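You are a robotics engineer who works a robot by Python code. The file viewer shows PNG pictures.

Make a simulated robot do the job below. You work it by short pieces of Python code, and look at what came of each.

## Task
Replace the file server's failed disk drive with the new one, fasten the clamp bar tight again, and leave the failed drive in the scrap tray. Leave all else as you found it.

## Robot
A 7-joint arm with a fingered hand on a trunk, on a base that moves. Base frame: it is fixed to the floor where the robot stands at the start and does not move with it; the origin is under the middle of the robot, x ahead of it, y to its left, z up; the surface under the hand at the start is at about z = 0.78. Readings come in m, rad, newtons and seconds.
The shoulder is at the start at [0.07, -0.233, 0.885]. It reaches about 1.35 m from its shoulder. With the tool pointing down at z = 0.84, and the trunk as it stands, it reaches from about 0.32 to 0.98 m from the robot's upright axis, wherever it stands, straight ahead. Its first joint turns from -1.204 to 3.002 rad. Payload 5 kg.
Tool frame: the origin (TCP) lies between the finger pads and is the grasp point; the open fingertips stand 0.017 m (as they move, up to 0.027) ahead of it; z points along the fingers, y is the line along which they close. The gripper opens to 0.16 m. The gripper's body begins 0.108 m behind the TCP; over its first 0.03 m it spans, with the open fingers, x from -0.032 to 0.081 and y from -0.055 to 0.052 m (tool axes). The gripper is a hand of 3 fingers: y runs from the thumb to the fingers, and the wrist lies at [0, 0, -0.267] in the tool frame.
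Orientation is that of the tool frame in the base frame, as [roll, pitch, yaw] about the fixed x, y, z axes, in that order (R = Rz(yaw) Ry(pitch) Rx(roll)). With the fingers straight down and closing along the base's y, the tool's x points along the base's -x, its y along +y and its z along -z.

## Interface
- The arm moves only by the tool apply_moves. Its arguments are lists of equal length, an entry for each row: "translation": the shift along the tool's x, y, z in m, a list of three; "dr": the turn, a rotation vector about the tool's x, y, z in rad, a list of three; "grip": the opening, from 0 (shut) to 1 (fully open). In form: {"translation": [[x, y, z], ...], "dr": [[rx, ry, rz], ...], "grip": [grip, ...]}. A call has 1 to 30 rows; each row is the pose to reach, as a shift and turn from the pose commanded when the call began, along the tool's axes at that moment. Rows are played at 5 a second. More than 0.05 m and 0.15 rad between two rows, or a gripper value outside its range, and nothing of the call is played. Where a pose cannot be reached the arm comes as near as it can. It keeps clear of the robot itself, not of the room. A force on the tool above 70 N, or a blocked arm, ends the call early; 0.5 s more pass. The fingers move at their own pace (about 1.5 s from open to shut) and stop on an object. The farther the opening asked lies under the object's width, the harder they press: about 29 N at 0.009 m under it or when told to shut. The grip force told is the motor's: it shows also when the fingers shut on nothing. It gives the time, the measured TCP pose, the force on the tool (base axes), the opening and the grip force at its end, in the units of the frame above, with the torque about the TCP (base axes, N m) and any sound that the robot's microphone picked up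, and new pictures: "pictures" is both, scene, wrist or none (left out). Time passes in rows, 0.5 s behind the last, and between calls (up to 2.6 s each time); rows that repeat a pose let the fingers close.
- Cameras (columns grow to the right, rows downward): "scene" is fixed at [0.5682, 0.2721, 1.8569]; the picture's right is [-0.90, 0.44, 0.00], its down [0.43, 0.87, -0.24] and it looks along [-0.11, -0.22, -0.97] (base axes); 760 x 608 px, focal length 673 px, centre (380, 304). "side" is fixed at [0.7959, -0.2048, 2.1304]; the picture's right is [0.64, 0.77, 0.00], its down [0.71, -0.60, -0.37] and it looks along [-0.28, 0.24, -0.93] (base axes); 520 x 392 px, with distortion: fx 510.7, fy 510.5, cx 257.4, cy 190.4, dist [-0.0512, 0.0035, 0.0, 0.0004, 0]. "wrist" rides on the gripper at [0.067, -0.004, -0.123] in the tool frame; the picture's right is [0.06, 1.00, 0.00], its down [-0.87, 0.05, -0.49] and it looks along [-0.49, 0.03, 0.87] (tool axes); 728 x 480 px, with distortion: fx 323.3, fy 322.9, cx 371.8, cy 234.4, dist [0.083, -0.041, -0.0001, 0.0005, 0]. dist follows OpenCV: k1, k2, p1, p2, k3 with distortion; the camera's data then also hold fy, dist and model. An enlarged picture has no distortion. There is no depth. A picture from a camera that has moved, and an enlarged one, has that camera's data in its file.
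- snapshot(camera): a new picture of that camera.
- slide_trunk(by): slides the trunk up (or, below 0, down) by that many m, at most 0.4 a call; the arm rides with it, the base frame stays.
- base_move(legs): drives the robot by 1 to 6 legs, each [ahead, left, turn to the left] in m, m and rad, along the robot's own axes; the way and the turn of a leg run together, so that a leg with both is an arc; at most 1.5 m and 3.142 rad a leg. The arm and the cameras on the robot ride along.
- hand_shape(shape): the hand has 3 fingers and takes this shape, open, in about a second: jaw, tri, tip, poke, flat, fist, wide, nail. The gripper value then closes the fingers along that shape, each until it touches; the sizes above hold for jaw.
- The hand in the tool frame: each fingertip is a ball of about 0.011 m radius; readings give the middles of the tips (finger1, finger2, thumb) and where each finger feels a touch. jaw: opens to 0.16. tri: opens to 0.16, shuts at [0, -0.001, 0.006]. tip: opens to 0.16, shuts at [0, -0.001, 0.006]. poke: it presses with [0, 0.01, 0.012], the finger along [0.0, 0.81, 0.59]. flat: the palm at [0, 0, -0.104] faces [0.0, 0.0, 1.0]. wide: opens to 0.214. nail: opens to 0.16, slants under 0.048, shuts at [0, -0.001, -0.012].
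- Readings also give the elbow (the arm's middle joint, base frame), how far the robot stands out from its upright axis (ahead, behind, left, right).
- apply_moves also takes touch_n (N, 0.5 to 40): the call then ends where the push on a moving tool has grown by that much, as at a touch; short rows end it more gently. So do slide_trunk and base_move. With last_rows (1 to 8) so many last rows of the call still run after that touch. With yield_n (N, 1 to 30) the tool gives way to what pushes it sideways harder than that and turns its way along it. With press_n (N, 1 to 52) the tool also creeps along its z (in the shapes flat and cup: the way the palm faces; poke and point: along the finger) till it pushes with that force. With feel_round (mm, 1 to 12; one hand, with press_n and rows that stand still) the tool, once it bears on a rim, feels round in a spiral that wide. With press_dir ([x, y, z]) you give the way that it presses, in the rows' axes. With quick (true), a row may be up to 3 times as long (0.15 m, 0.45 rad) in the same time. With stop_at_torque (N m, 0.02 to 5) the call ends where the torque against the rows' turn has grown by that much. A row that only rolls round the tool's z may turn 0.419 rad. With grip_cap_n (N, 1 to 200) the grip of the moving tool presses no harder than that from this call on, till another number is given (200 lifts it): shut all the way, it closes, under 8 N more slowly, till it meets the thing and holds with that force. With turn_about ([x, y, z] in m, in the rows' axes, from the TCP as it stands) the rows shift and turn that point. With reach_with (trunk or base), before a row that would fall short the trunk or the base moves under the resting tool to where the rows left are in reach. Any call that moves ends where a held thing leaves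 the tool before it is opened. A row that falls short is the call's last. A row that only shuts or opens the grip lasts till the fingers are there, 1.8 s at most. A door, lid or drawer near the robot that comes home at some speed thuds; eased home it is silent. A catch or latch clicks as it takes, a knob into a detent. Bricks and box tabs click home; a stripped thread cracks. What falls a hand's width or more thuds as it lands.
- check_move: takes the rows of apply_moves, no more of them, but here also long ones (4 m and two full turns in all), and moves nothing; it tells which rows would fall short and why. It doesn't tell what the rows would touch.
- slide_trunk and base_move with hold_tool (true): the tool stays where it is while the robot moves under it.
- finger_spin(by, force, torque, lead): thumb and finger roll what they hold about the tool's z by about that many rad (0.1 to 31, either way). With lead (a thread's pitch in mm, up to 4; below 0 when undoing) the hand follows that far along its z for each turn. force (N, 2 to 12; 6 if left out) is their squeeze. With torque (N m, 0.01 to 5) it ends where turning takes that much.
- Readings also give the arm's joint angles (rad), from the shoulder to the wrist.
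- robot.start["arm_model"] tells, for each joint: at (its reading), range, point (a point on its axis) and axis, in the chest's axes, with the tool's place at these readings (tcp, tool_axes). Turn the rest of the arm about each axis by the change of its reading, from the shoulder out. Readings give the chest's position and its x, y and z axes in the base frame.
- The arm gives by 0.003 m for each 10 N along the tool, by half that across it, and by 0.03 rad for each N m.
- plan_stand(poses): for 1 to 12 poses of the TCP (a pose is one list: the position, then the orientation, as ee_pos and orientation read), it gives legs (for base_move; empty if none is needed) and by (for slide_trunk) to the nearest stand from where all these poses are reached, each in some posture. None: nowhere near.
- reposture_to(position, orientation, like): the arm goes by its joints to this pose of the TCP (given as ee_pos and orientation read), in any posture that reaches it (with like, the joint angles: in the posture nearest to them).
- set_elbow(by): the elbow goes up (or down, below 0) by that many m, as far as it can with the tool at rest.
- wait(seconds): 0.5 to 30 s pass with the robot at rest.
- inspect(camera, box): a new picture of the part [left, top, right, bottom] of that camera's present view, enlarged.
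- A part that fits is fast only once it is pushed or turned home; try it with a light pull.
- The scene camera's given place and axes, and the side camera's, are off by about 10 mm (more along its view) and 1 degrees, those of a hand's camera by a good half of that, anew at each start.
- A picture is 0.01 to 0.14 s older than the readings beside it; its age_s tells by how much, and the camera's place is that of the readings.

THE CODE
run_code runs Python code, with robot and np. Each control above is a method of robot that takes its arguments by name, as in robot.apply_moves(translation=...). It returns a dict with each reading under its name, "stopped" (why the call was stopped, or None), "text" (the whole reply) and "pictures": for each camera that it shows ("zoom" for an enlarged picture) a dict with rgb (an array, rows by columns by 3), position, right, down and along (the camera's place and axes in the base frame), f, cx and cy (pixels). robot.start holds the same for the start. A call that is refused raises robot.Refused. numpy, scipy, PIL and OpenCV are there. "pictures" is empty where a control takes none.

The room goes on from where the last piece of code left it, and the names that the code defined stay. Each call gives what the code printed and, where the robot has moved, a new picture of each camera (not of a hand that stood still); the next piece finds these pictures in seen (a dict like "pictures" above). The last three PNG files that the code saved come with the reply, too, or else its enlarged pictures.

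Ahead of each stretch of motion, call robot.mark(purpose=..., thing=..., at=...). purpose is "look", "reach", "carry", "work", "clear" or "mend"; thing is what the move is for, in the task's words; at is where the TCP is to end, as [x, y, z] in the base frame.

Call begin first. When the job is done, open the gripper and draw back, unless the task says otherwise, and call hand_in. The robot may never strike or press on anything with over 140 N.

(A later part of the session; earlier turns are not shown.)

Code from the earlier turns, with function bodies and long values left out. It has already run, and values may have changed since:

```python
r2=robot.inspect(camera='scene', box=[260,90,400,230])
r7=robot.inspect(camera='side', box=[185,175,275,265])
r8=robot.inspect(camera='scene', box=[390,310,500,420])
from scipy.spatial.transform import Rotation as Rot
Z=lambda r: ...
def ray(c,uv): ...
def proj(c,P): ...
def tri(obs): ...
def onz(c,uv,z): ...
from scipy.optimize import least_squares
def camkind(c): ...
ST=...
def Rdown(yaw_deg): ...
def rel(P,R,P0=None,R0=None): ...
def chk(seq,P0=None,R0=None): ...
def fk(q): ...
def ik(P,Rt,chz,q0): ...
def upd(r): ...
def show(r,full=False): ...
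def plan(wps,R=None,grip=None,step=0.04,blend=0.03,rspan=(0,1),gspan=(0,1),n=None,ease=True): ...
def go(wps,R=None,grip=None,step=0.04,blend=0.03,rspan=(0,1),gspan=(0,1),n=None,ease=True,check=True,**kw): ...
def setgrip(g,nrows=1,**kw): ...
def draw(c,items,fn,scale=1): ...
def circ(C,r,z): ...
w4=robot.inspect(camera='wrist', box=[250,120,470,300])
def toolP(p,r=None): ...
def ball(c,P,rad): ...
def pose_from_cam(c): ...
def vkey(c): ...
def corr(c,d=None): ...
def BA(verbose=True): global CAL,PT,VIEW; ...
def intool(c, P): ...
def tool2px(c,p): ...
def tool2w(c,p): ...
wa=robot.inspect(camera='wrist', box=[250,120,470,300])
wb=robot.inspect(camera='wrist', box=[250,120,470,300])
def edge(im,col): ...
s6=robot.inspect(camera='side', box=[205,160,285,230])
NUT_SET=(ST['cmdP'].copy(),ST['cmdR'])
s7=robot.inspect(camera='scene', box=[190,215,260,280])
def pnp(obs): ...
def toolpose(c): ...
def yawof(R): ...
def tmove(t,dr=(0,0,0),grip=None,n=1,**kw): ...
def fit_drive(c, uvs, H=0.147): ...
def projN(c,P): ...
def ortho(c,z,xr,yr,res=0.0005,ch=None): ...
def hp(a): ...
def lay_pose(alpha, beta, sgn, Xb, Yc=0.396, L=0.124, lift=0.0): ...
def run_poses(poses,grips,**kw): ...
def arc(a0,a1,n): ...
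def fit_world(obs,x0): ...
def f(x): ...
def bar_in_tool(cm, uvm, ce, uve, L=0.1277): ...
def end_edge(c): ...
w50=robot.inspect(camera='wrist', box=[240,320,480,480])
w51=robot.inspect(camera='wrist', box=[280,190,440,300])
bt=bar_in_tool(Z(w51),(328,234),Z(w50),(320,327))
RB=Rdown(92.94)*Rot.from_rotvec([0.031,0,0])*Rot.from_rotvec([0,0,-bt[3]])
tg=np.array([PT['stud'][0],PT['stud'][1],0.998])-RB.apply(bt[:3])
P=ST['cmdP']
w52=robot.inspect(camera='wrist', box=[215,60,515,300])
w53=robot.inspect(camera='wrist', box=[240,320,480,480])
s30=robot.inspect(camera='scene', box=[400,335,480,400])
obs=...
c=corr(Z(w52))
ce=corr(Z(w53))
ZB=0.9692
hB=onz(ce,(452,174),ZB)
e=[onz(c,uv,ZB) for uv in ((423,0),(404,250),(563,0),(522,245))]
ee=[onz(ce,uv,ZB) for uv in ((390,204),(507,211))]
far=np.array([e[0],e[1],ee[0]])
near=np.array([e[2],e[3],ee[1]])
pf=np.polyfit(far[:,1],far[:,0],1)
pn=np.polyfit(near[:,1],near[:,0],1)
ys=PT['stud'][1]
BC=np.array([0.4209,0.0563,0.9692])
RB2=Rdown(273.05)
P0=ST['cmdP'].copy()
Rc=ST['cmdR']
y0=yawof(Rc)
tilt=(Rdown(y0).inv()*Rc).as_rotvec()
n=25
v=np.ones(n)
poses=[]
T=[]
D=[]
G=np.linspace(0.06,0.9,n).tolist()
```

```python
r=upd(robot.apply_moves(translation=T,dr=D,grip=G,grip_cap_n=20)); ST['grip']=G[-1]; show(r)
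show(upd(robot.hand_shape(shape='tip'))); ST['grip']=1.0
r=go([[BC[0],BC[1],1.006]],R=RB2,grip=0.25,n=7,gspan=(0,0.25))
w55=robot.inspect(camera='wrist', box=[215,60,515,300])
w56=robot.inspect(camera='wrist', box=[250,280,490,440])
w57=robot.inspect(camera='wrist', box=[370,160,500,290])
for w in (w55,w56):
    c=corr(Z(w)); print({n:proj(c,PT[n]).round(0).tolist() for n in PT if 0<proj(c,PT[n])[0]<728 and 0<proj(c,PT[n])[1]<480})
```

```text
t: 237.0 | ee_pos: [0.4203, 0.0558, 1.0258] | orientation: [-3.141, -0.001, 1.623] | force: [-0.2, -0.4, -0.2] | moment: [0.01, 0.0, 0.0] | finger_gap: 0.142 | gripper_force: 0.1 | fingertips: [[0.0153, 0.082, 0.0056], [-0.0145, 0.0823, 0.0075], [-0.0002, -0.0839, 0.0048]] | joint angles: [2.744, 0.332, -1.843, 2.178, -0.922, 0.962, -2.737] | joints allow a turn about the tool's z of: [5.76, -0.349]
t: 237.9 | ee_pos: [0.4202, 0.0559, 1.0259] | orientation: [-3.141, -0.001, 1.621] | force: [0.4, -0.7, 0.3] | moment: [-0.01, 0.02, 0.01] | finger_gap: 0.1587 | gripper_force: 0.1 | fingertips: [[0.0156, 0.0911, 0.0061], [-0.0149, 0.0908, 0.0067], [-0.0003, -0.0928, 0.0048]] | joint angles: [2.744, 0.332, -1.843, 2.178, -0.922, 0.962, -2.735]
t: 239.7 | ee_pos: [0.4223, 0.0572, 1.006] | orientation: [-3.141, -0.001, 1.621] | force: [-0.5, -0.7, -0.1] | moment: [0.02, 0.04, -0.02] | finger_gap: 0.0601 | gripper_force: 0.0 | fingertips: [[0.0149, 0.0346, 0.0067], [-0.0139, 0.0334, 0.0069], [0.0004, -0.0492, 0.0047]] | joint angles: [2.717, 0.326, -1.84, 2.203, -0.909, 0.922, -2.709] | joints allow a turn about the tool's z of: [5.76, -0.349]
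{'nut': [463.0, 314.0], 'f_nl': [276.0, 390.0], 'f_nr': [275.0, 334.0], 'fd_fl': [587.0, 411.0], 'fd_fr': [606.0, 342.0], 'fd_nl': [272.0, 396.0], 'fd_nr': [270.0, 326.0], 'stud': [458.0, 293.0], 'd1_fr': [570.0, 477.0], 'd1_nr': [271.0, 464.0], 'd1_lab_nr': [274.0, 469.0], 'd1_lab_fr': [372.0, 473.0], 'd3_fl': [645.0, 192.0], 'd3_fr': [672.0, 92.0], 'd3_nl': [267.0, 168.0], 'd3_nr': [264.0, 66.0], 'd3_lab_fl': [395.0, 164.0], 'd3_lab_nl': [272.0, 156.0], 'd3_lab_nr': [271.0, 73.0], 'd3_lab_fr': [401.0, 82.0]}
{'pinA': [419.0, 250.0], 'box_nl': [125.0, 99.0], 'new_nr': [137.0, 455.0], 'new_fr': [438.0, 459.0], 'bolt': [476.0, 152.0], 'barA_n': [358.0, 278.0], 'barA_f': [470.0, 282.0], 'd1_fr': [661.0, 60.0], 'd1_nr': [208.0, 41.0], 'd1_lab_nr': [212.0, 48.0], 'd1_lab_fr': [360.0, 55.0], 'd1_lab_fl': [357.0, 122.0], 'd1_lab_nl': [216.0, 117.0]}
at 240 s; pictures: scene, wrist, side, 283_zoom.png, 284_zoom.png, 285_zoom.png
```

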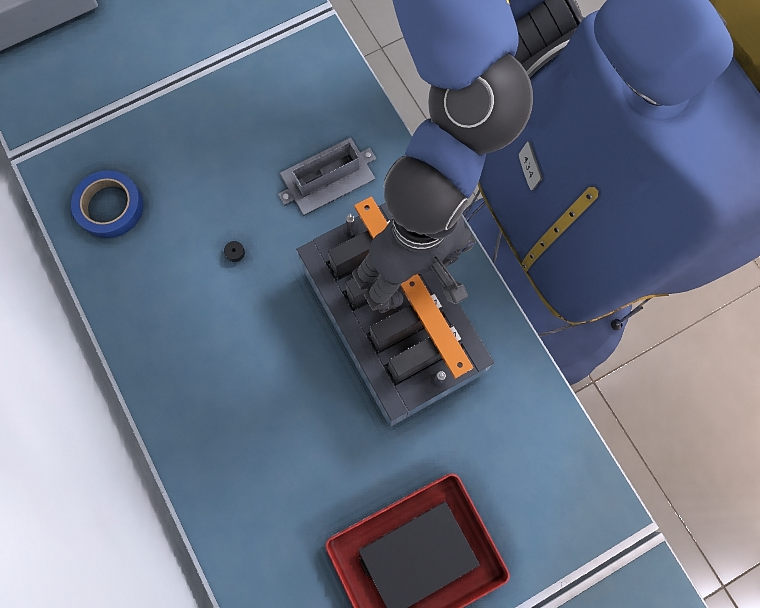

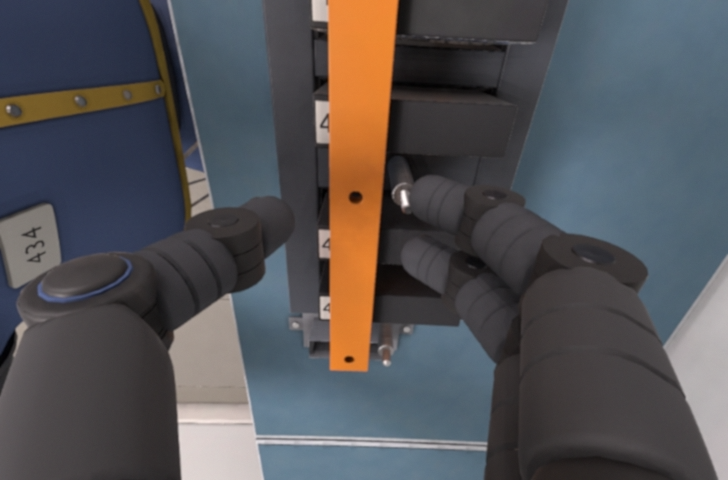

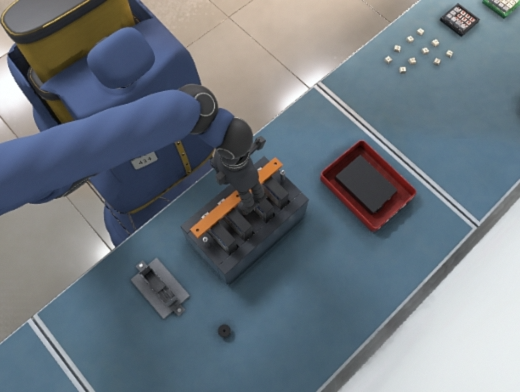

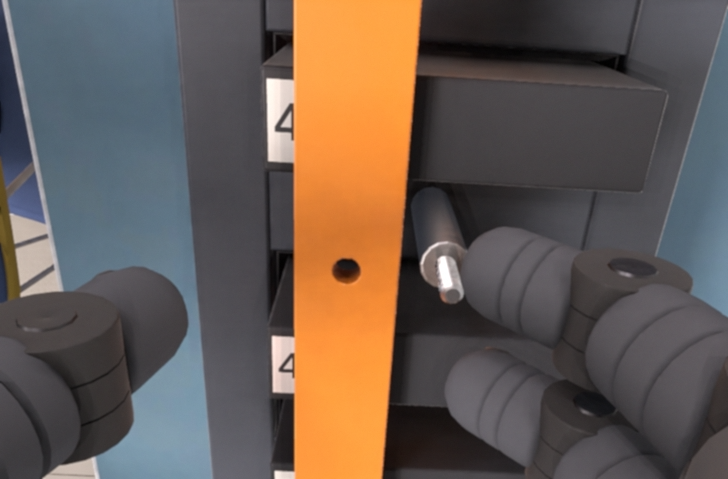

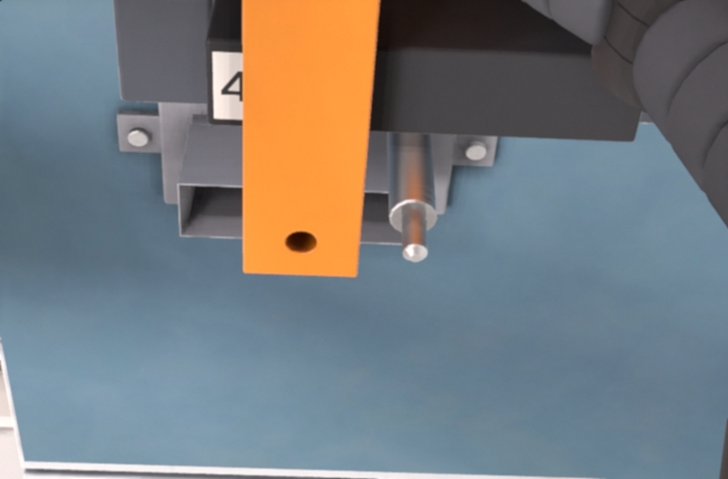

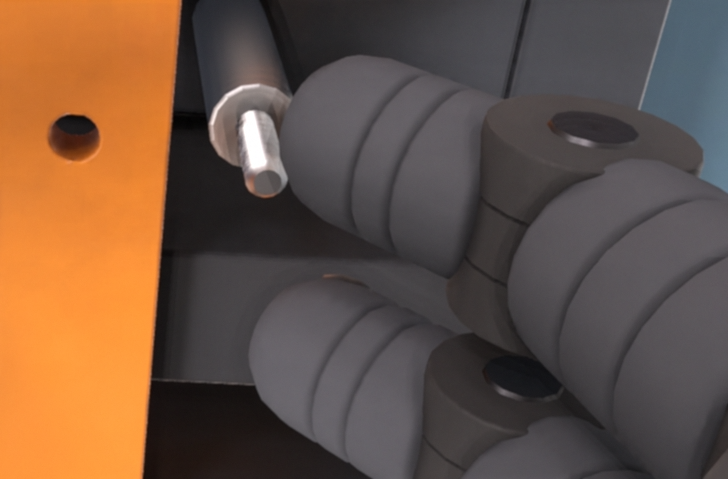

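```python
obs=[(Z(w55),(451,295),'stud'),(Z(w55),(641,191),'d3_fl'),(Z(w55),(667,93),'d3_fr'),(Z(w55),(265,168),'d3_nl'),(Z(w55),(262,66),'d3_nr'),(Z(w55),(269,162),PT['d3_lab_nl']*0+np.nan)][:5]
obs+=[(Z(w56),(415,252),'pinA'),(Z(w56),(122,100),'box_nl'),(Z(w56),(476,151),'bolt'),(Z(w56),(213,52),'d1_lab_nr'),(Z(w56),(214,119),'d1_lab_nl'),(Z(w57),(266,182),'stud')]
pnp(obs)
o,R=toolpose(Z(w55)); print('tool',o,yawof(R),R.apply([0,0,1]))
st=intool(Z(w55),PT['stud']); print('stud',st)
c=corr(Z(w55)); hm=onz(c,(346,271),0.9692); ha=onz(corr(Z(w56)),(300,241),0.9692); print(hm,ha,np.linalg.norm(hm-ha)); print('bar mid',intool(Z(w55),hm),'end',intool(Z(w55),ha))
print('gap edges',intool(Z(w55),onz(c,(500,186),0.9592)),intool(Z(w55),onz(corr(Z(w57)),(230,253),0.9592)))
print(bar_in_tool(Z(w55),(346,271),Z(w56),(300,241)))
```

```text
pnp [ 0.0014 -0.0006 -0.0002 -0.0006 -0.0022  0.0017] rms 1.9014645218542157
tool [0.4224 0.0566 1.0051] -87.28039520784802 [-0.0018  0.0028 -1.    ]
stud [-0.0001  0.0254  0.0251]
[0.4202 0.0567 0.9692] [ 0.4256 -0.0701  0.9692] 0.1268411603947209
bar mid [ 0.0001 -0.0021  0.0359] end [-0.1268 -0.0027  0.0356]
gap edges [0.0225 0.0375 0.0459] [-0.0236  0.0231  0.0458]
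[-0.0004 -0.0021  0.0371  0.0017]
at 240 s; pictures: none, as the robot has not moved
```

```python
down=R.inv().apply([0,0,-1.0]); lat=np.array([0.0002,-0.0018,0])
zs=[0.003,0.008,0.014,0.020,0.026,0.031,0.0348]
r=upd(robot.apply_moves(translation=[(lat*min(1,z/0.008)+down*z).tolist() for z in zs],dr=[[0,0,0.002*min(1,z/0.008)] for z in zs],grip=[0.25]*len(zs),touch_n=5)); show(r)
w58=robot.inspect(camera='wrist', box=[230,60,500,300])
```

```text
t: 242.0 | ee_pos: [0.4194, 0.0578, 0.9708] | orientation: [-3.141, -0.001, 1.621] | force: [-0.4, 0.1, -0.1] | moment: [0.01, -0.01, -0.01] | finger_gap: 0.04 | gripper_force: 0.1 | fingertips: [[0.0152, 0.0301, 0.0059], [-0.0147, 0.0294, 0.0064], [-0.0001, -0.0314, 0.005]] | joint angles: [2.683, 0.318, -1.848, 2.248, -0.88, 0.855, -2.665] | joints allow a turn about the tool's z of: [5.76, -0.349]
at 242 s; pictures: scene, wrist, side, 288_zoom.png
```

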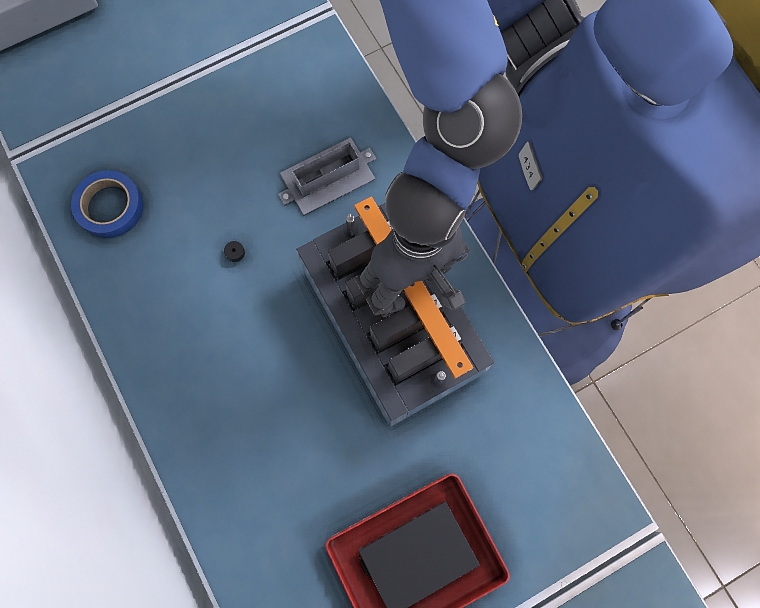

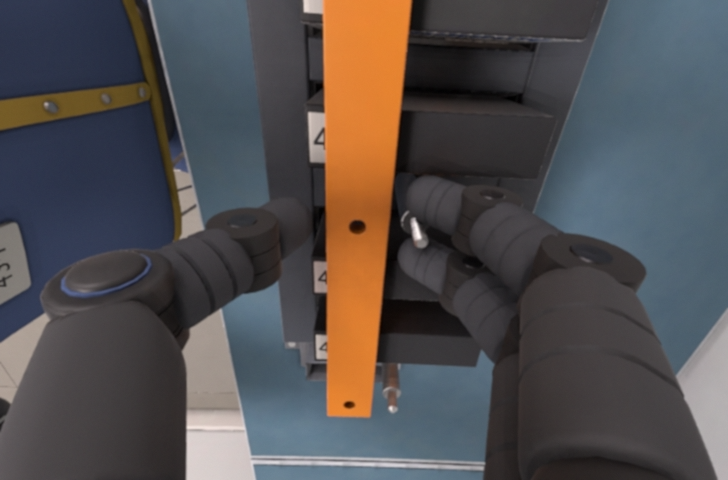

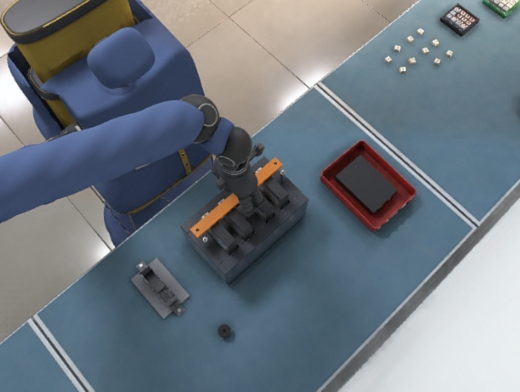

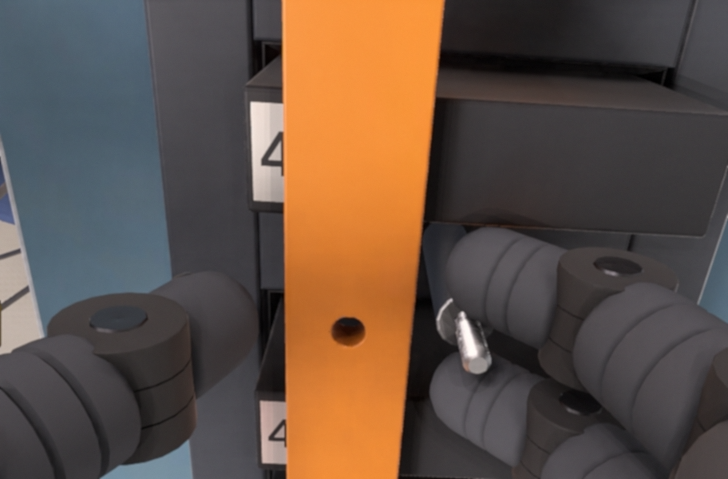

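```python
r=setgrip(0.0,grip_cap_n=20)
assert 0.022<r['finger_gap']<0.03
w59=robot.inspect(camera='wrist', box=[240,300,480,460]); print(end_edge(Z(w59)))
robot.mark(purpose='carry',thing='clamp bar',at=[0.4477,0.0577,0.971])
T=[[0,0,-0.007],[0,0,-0.018],[0,0.001,-0.028],[0,0.008,-0.032],[0,0.018,-0.032],[0,0.026,-0.030],[0,0.0277,-0.027]]
r=upd(robot.apply_moves(translation=T,dr=[[0,0,0]]*len(T),grip=[0.0]*len(T))); show(r)
w60=robot.inspect(camera='wrist', box=[215,60,515,300])
w61=robot.inspect(camera='wrist', box=[240,300,480,460]); print(end_edge(Z(w61)))
s33=robot.inspect(camera='scene', box=[400,335,480,400])
for w in (w60,w61):
    c=corr(Z(w)); print({n:proj(c,PT[n]).round(0).tolist() for n in PT if 0<proj(c,PT[n])[0]<728 and 0<proj(c,PT[n])[1]<480})
```

```text
t: 243.6 | ee_pos: [0.4196, 0.0578, 0.9706] | orientation: [-3.141, -0.001, 1.621] | force: [-0.8, -0.2, 0.1] | mean force: [0.03, -0.04, 0.13] | moment: [-0.03, 0.01, 0.0] | finger_gap: 0.0236 | gripper_force: 19.7 | fingertips: [[0.0155, 0.0231, 0.0065], [-0.0148, 0.0226, 0.0061], [-0.0001, -0.0223, 0.0041]] | touch: [[0.0152, 0.015, 0.0061], [-0.0148, 0.0151, 0.0058], [0.0007, -0.013, 0.0053]] | joint angles: [2.683, 0.318, -1.848, 2.248, -0.88, 0.853, -2.665] | joints allow a turn about the tool's z of: [5.76, -0.349]
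(np.int64(263), np.int64(394), np.float64(0.016376699371523834), np.float64(353.50858023774094))
t: 245.5 | ee_pos: [0.4485, 0.0583, 0.9982] | orientation: [3.136, 0.001, 1.62] | force: [0.1, 0.4, -0.4] | moment: [-0.02, 0.0, 0.0] | finger_gap: 0.0236 | gripper_force: 20.4 | fingertips: [[0.0155, 0.0231, 0.0065], [-0.0148, 0.0226, 0.0061], [-0.0001, -0.0223, 0.0041]] | touch: [[0.0156, 0.0158, 0.0061], [-0.0151, 0.0148, 0.006], [0.0, -0.0127, 0.0054]] | joint angles: [2.705, 0.307, -1.888, 2.171, -0.913, 0.897, -2.761] | joints allow a turn about the tool's z of: [5.76, -0.175]
(np.int64(263), np.int64(395), np.float64(0.014958399917412749), np.float64(349.0097662208344))
{'nut': [344.0, 321.0], 'f_nl': [179.0, 397.0], 'f_nr': [173.0, 340.0], 'fd_fl': [504.0, 418.0], 'fd_fr': [518.0, 348.0], 'fd_nl': [176.0, 403.0], 'fd_nr': [167.0, 331.0], 'stud': [346.0, 298.0], 'd1_nr': [181.0, 473.0], 'd1_lab_nr': [184.0, 478.0], 'd3_fl': [547.0, 192.0], 'd3_fr': [567.0, 88.0], 'd3_nl': [150.0, 167.0], 'd3_nr': [138.0, 60.0], 'd3_lab_fl': [284.0, 163.0], 'd3_lab_nl': [154.0, 154.0], 'd3_lab_nr': [145.0, 67.0], 'd3_lab_fr': [282.0, 77.0]}
{'pinA': [331.0, 209.0], 'box_nl': [53.0, 50.0], 'new_nl': [82.0, 451.0], 'new_nr': [75.0, 412.0], 'new_fl': [380.0, 457.0], 'new_fr': [384.0, 415.0], 'bolt': [447.0, 98.0], 'barA_n': [270.0, 237.0], 'barA_f': [387.0, 241.0], 'd1_fr': [572.0, 14.0], 'd1_lab_nr': [106.0, 2.0], 'd1_lab_fr': [260.0, 9.0], 'd1_lab_fl': [263.0, 77.0], 'd1_lab_nl': [117.0, 73.0]}
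at 245 s; pictures: scene, wrist, side, 293_zoom.png, 294_zoom.png, 295_zoom.png
```

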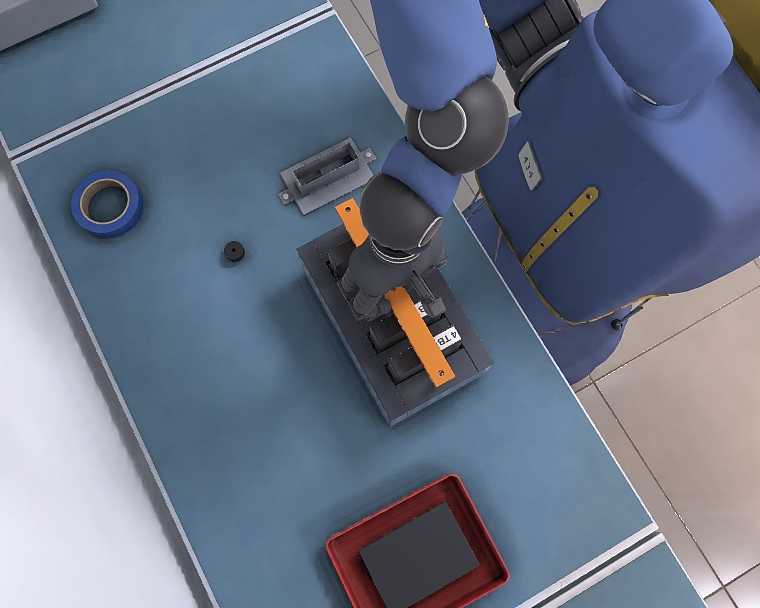

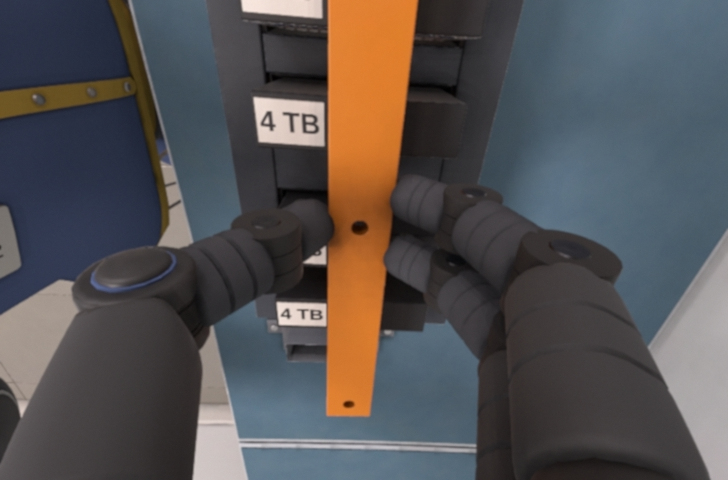

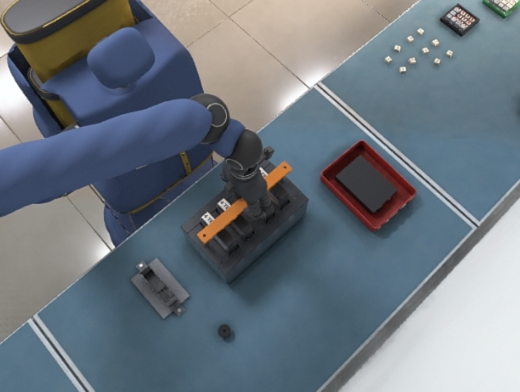

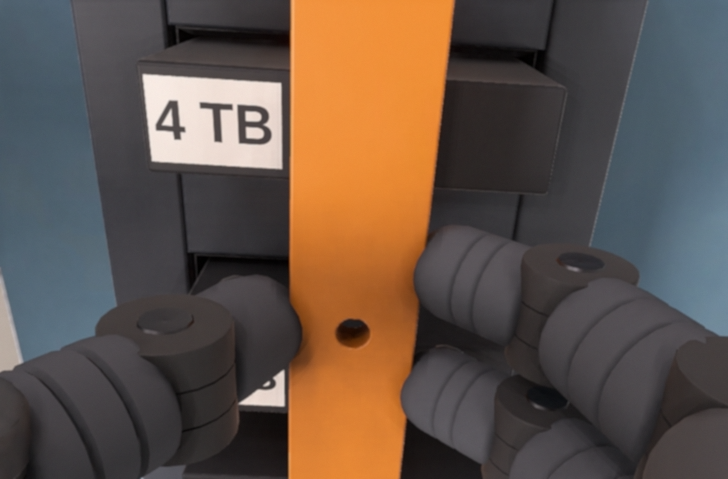

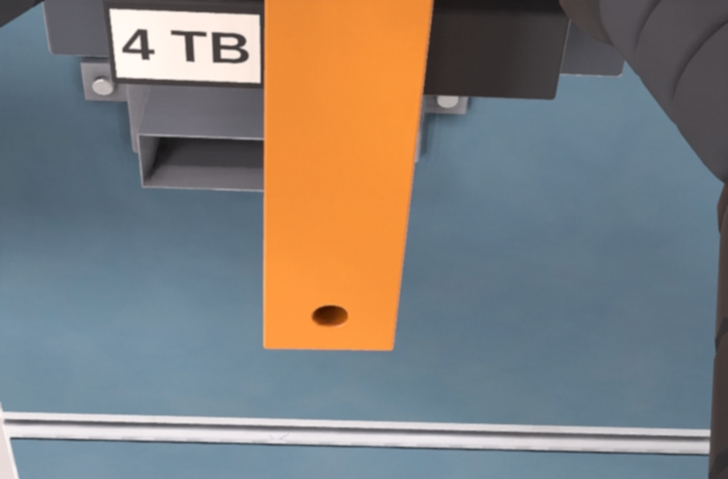

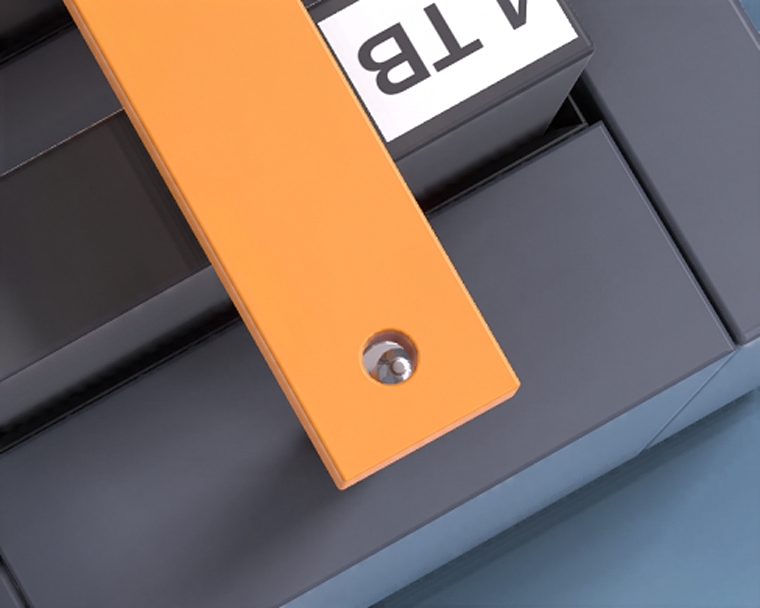

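```python
s34=robot.inspect(camera='scene', box=[310,180,390,245])
s35=robot.inspect(camera='side', box=[175,210,240,260])
s36=robot.inspect(camera='side', box=[250,145,315,195])
```

```text
at 245 s; pictures: 297_zoom.png, 298_zoom.png, 299_zoom.png
```

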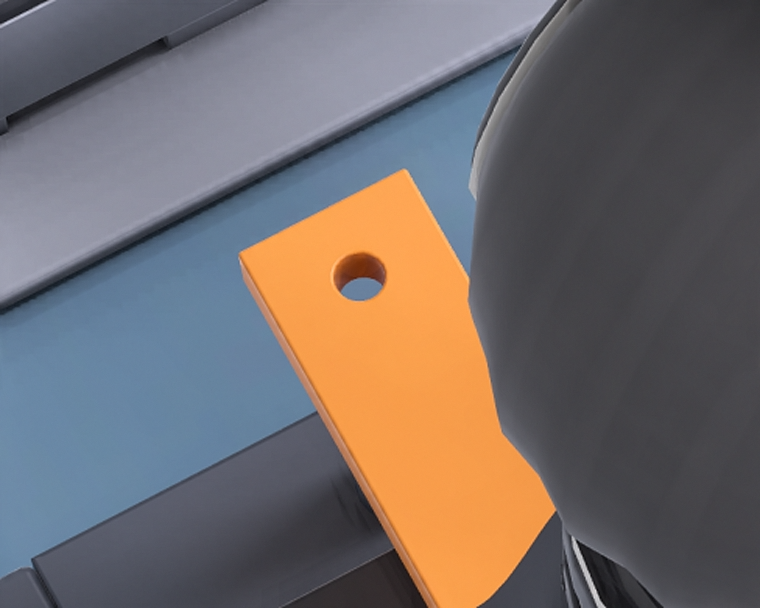

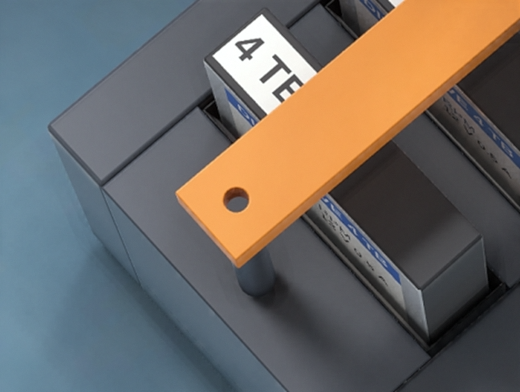

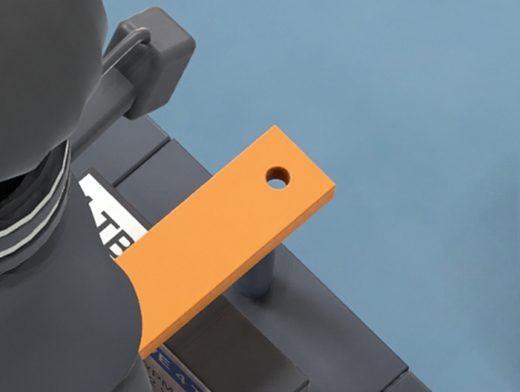

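```python
hA=tri([(corr(Z(s34)),(359.5,276)),(corr(Z(s35)),(236,199.5))]); hB=tri([(corr(Z(s33)),(389,356.5)),(corr(Z(s36)),(278,177.5))])
pA=tri([(corr(Z(r2)),(465,546)),(corr(Z(r7)),(151,275))]); pB=tri([(corr(Z(r8)),(363,355)),(corr(Z(s6)),(472,62))])
print(hA,hB); print(pA,pB); print(hA[0]-pA[0],hB[0]-pB[0]); print(PT['pinA'],PT['pinB'])
obs=[(Z(w60),uv,n) for n,uv in {'d3_fl':(547,193),'d3_fr':(566,89),'d3_nl':(151,170),'d3_nr':(139,62),'d3_lab_fl':(282,169)}.items()][:4]
obs+=[(Z(w61),uv,n) for n,uv in {'box_nl':(51,53),'bolt':(447,100),'d1_lab_nl':(116,77),'d1_lab_fl':(261,83)}.items()]
pnp(obs)
o,R=toolpose(Z(w60)); print('tool',o,yawof(R),R.apply([0,0,1]))
bt=bar_in_tool(Z(w60),(352.5,333),Z(w61),(329,316)); print(bt, 'mid hole',o+R.apply(bt[:3]),'bar yaw',yawof(R*Rot.from_rotvec([0,0,bt[3]])))
```

```text
(array([ 0.4559, -0.0694,  0.9953]), array([0.0002, 0.0002])) (array([0.4452, 0.1858, 0.9978]), array([0.0001, 0.0001]))
(array([ 0.4542, -0.0699,  0.9698]), array([0.0001, 0.0001])) (array([0.4409, 0.1852, 0.9709]), array([0.0001, 0.0001]))
[0.0016 0.0004 0.0255] [0.0043 0.0006 0.0269]
[ 0.4541 -0.0699  0.9696] [0.441  0.1849 0.9697]
pnp [-0.0002 -0.0002  0.0003  0.0025  0.0014  0.0004] rms 1.116880529472015
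tool [0.4492 0.0576 0.9979] -87.05750385749674 [ 0.0039  0.0024 -1.    ]
[-0.001   0.0004  0.0035  0.0094] mid hole [0.4497 0.0566 0.9944] bar yaw -87.59621441876313
at 245 s; pictures: none, as the robot has not moved
```

```python
lat=R.inv().apply([-0.0026,0.0,0]); down=R.inv().apply([0,0,-1.0])
zs=[0.0005,0.002,0.005,0.009,0.013,0.017,0.021,0.025,0.028,0.031]
r=upd(robot.apply_moves(translation=[(lat+down*z).tolist() for z in zs],dr=[[0,0,-0.010]]*len(zs),grip=[0.0]*len(zs),touch_n=4)); show(r)
w62=robot.inspect(camera='wrist', box=[215,60,515,300])
w63=robot.inspect(camera='wrist', box=[240,300,480,460])
s37=robot.inspect(camera='scene', box=[400,335,480,400])
```

```text
t: 248.1 | ee_pos: [0.4457, 0.0589, 0.9707] | orientation: [3.137, 0.0, 1.629] | force: [1.4, 0.2, 0.6] | moment: [-0.05, -0.03, -0.02] | finger_gap: 0.0236 | gripper_force: 19.9 | fingertips: [[0.0155, 0.0231, 0.0065], [-0.0156, 0.0225, 0.0056], [-0.0001, -0.0221, 0.0053]] | touch: [[0.0153, 0.0144, 0.0065], [-0.0151, 0.0143, 0.0055], [0.0002, -0.0136, 0.0045]] | joint angles: [2.672, 0.305, -1.883, 2.21, -0.901, 0.845, -2.735] | joints allow a turn about the tool's z of: [5.76, -0.349] | stopped in row 10: the force on the tool changed by as much as was asked; the commanded pose now lies on the row's line, as far along as the tool got
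at 248 s; pictures: scene, wrist, side, 301_zoom.png, 302_zoom.png, 303_zoom.png
```

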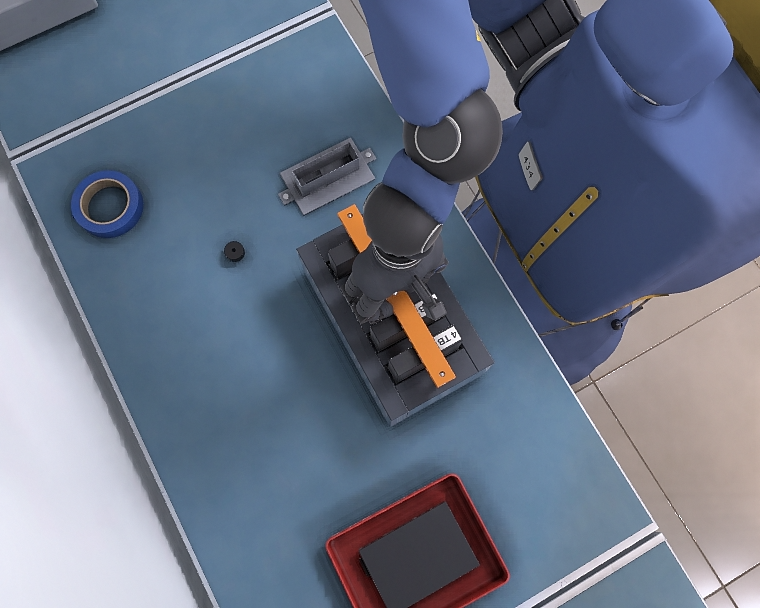

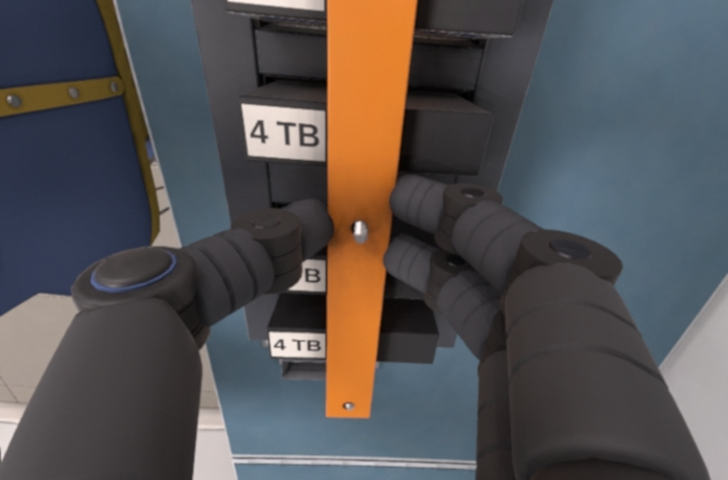

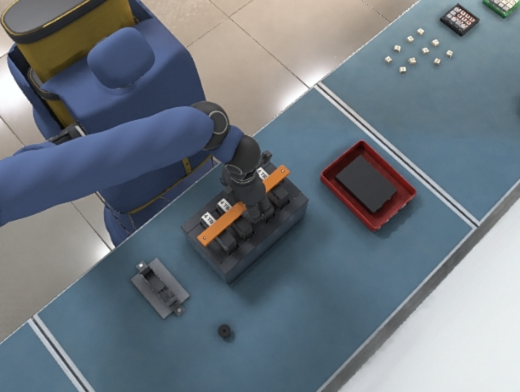

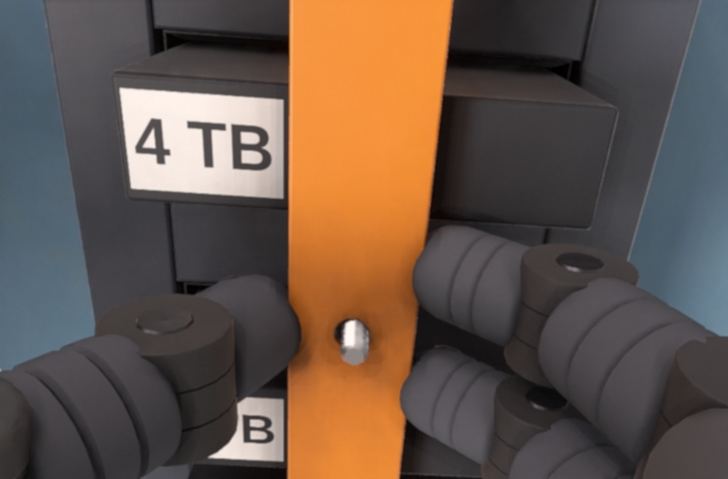

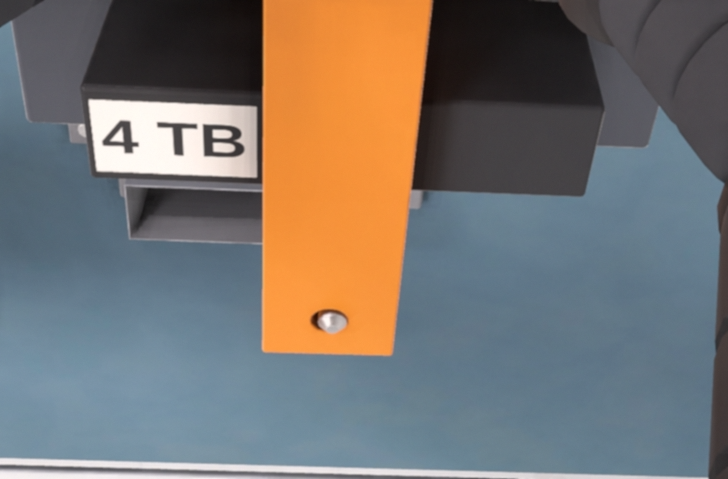

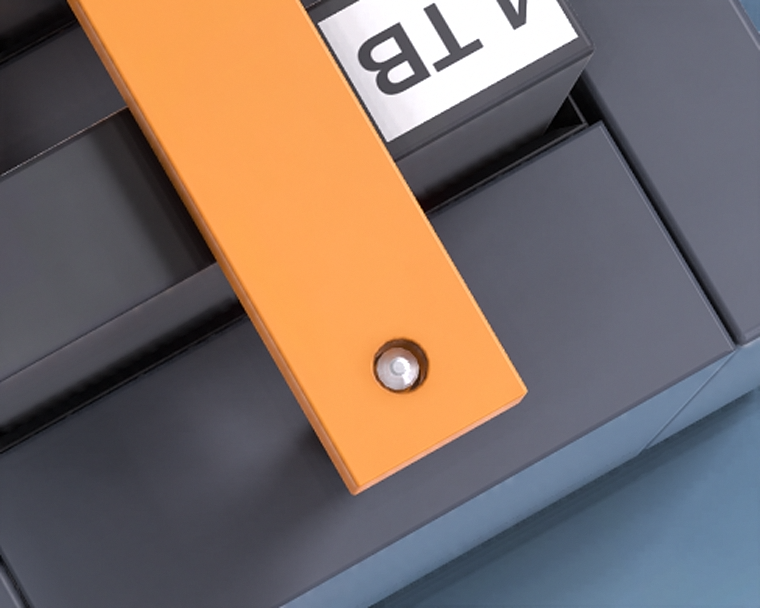

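```python
NT=onz(corr(Z(s7)),(462,330),0.8052); print(NT,NUT_SET[0])
robot.mark(purpose='clear',thing='clamp bar',at=[0.4477,0.0577,1.01])
r=setgrip(0.27)
RN=Rdown(235)
tg=NT-RN.apply([0.0003,0.0014,0]); tg[2]=0.835
robot.mark(purpose='reach',thing='clamp nut',at=[tg[0],tg[1],0.8037])
P=ST['cmdP']
r=go([[P[0],P[1],1.03],[0.60,-0.11,1.02],[tg[0],tg[1],0.93],tg],R=RN,grip=0.30,blend=[0.025,0.06,0.04],rspan=(0.12,0.85),gspan=(0.15,0.5))
w64=robot.inspect(camera='wrist', box=[250,120,470,300])
s38=robot.inspect(camera='scene', box=[320,195,480,400])
```

```text
[ 0.6286 -0.1609  0.8052] [ 0.6302 -0.1609  0.8037]
t: 249.2 | ee_pos: [0.4464, 0.059, 0.9711] | orientation: [3.137, 0.0, 1.629] | force: [-0.9, -0.3, -0.5] | mean force: [0.4, -0.18, 0.25] | moment: [0.01, 0.0, 0.01] | finger_gap: 0.0434 | gripper_force: 0.1 | fingertips: [[0.0149, 0.0313, 0.0057], [-0.0155, 0.032, 0.0063], [-0.0007, -0.0343, 0.0051]] | joint angles: [2.672, 0.305, -1.881, 2.21, -0.899, 0.845, -2.733] | joints allow a turn about the tool's z of: [5.76, -0.349]
t: 252.5 | ee_pos: [0.6262, -0.1612, 0.8345] | orientation: [-3.138, 0.002, 0.966] | force: [0.2, -0.1, 0.1] | moment: [0.0, 0.0, -0.01] | finger_gap: 0.0474 | gripper_force: 0.0 | fingertips: [[0.0149, 0.0344, 0.0063], [-0.0154, 0.0334, 0.0059], [-0.0003, -0.0363, 0.0058]] | joint angles: [2.464, 0.562, -2.231, 2.133, -1.087, 0.557, -2.653] | joints allow a turn about the tool's z of: [5.585, -0.349]
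at 252 s; pictures: scene, wrist, side, 308_zoom.png, 309_zoom.png
```

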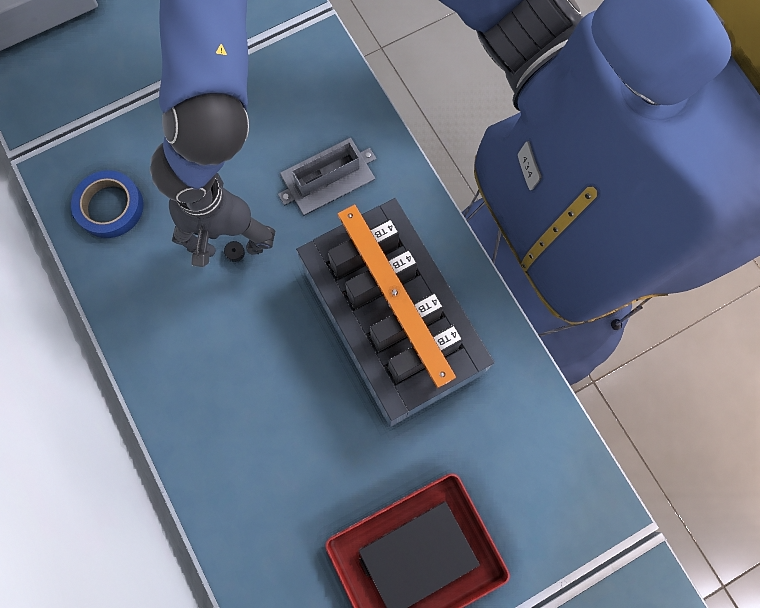

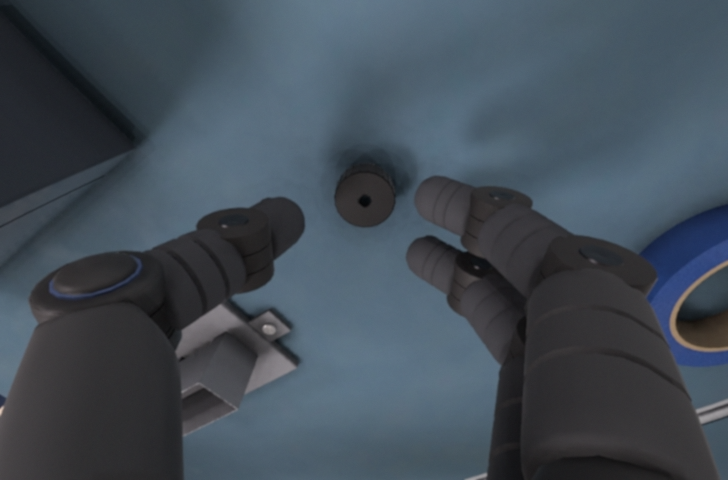

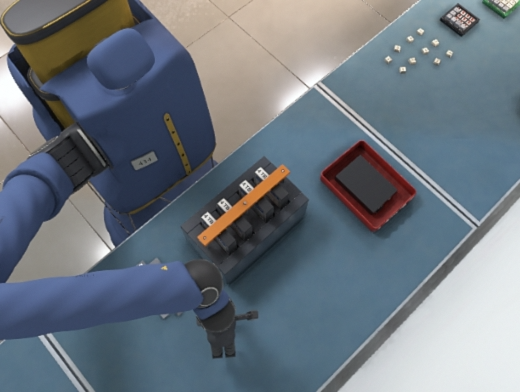

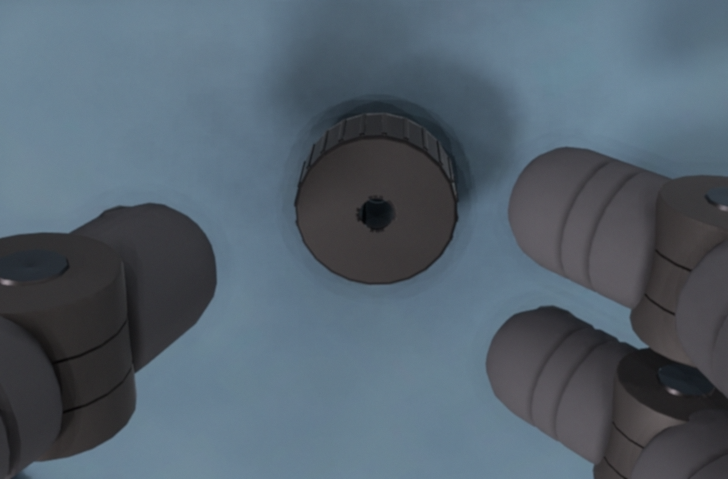

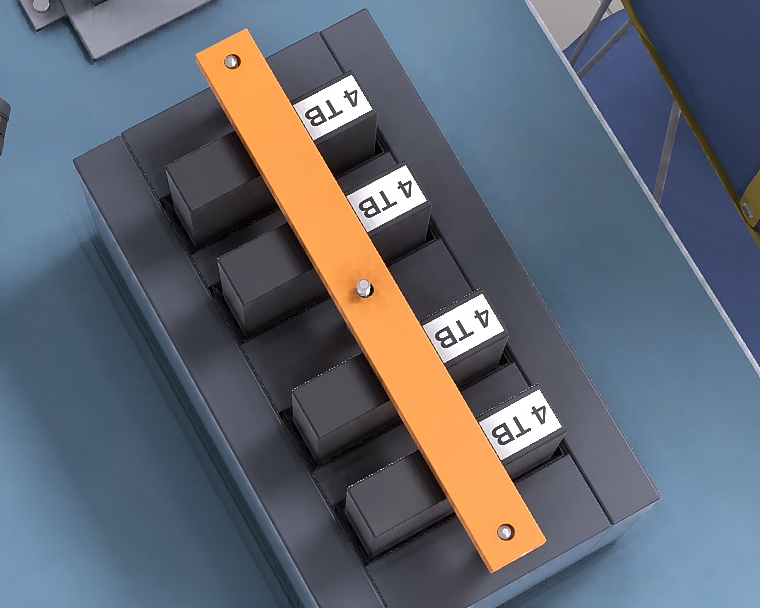

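```python
def nut_in_tool(c,uv,left,right,R_=0.0158):
    def f(p):
        pts_=np.array([tool2px(c,p+R_*np.array([np.cos(a),np.sin(a),0])) for a in np.linspace(0,2*np.pi,90)])
        return np.r_[tool2px(c,p)-uv,(np.ptp(pts_[:,0])-(right-left))]
    return least_squares(f,[0,0,0.01],x_scale=0.01).x
print('earlier',nut_in_tool(Z(w4),(356,291),258,455), nut_in_tool(Z(wb),(354,292),261,451), nut_in_tool(Z(wa),(369,291),276,465))
p=nut_in_tool(Z(w64),(376,214),295,459); print(p)
p2=least_squares(lambda q:tool2px(Z(w64),[q[0],q[1],0.0295])-(376,214),[0,0]).x; print(p2)
r=tmove([p2[0]-0.0,p2[1]-0.0014,0.031],grip=0.26,n=4)
w65=robot.inspect(camera='wrist', box=[250,120,470,300])
r=setgrip(0.0,grip_cap_n=10)
w66=robot.inspect(camera='wrist', box=[250,120,470,300])
```

```text
earlier [ 0.0016 -0.0005 -0.0031] [-0.001  -0.0009  0.0013] [-0.001   0.0016  0.002 ]
[0.0014 0.0024 0.0286]
[0.001  0.0024]
t: 253.8 | ee_pos: [0.6289, -0.1603, 0.8031] | orientation: [-3.138, 0.002, 0.966] | force: [-0.5, -1.2, 0.6] | moment: [-0.01, -0.02, 0.05] | finger_gap: 0.0427 | gripper_force: 0.0 | fingertips: [[0.0151, 0.0314, 0.0058], [-0.0147, 0.0309, 0.0061], [-0.0005, -0.0325, 0.0049]] | joint angles: [2.423, 0.559, -2.248, 2.145, -1.059, 0.501, -2.637] | joints allow a turn about the tool's z of: [5.585, -0.349]
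t: 255.3 | ee_pos: [0.6287, -0.1604, 0.8032] | orientation: [-3.138, 0.002, 0.966] | force: [0.6, -0.9, -0.2] | mean force: [-0.07, 0.09, 0.07] | moment: [0.04, -0.01, 0.03] | finger_gap: 0.0241 | gripper_force: 5.1 | fingertips: [[0.0149, 0.02, 0.006], [-0.0144, 0.0229, 0.0059], [0.0002, -0.0235, 0.0053]] | touch: [[0.0099, 0.0134, 0.0073], [-0.0089, 0.0162, 0.0062], [-0.0023, -0.0131, 0.0054]] | joint angles: [2.423, 0.559, -2.248, 2.147, -1.059, 0.501, -2.637] | joints allow a turn about the tool's z of: [5.585, -0.349]
at 255 s; pictures: scene, wrist, side, 312_zoom.png, 314_zoom.png
```

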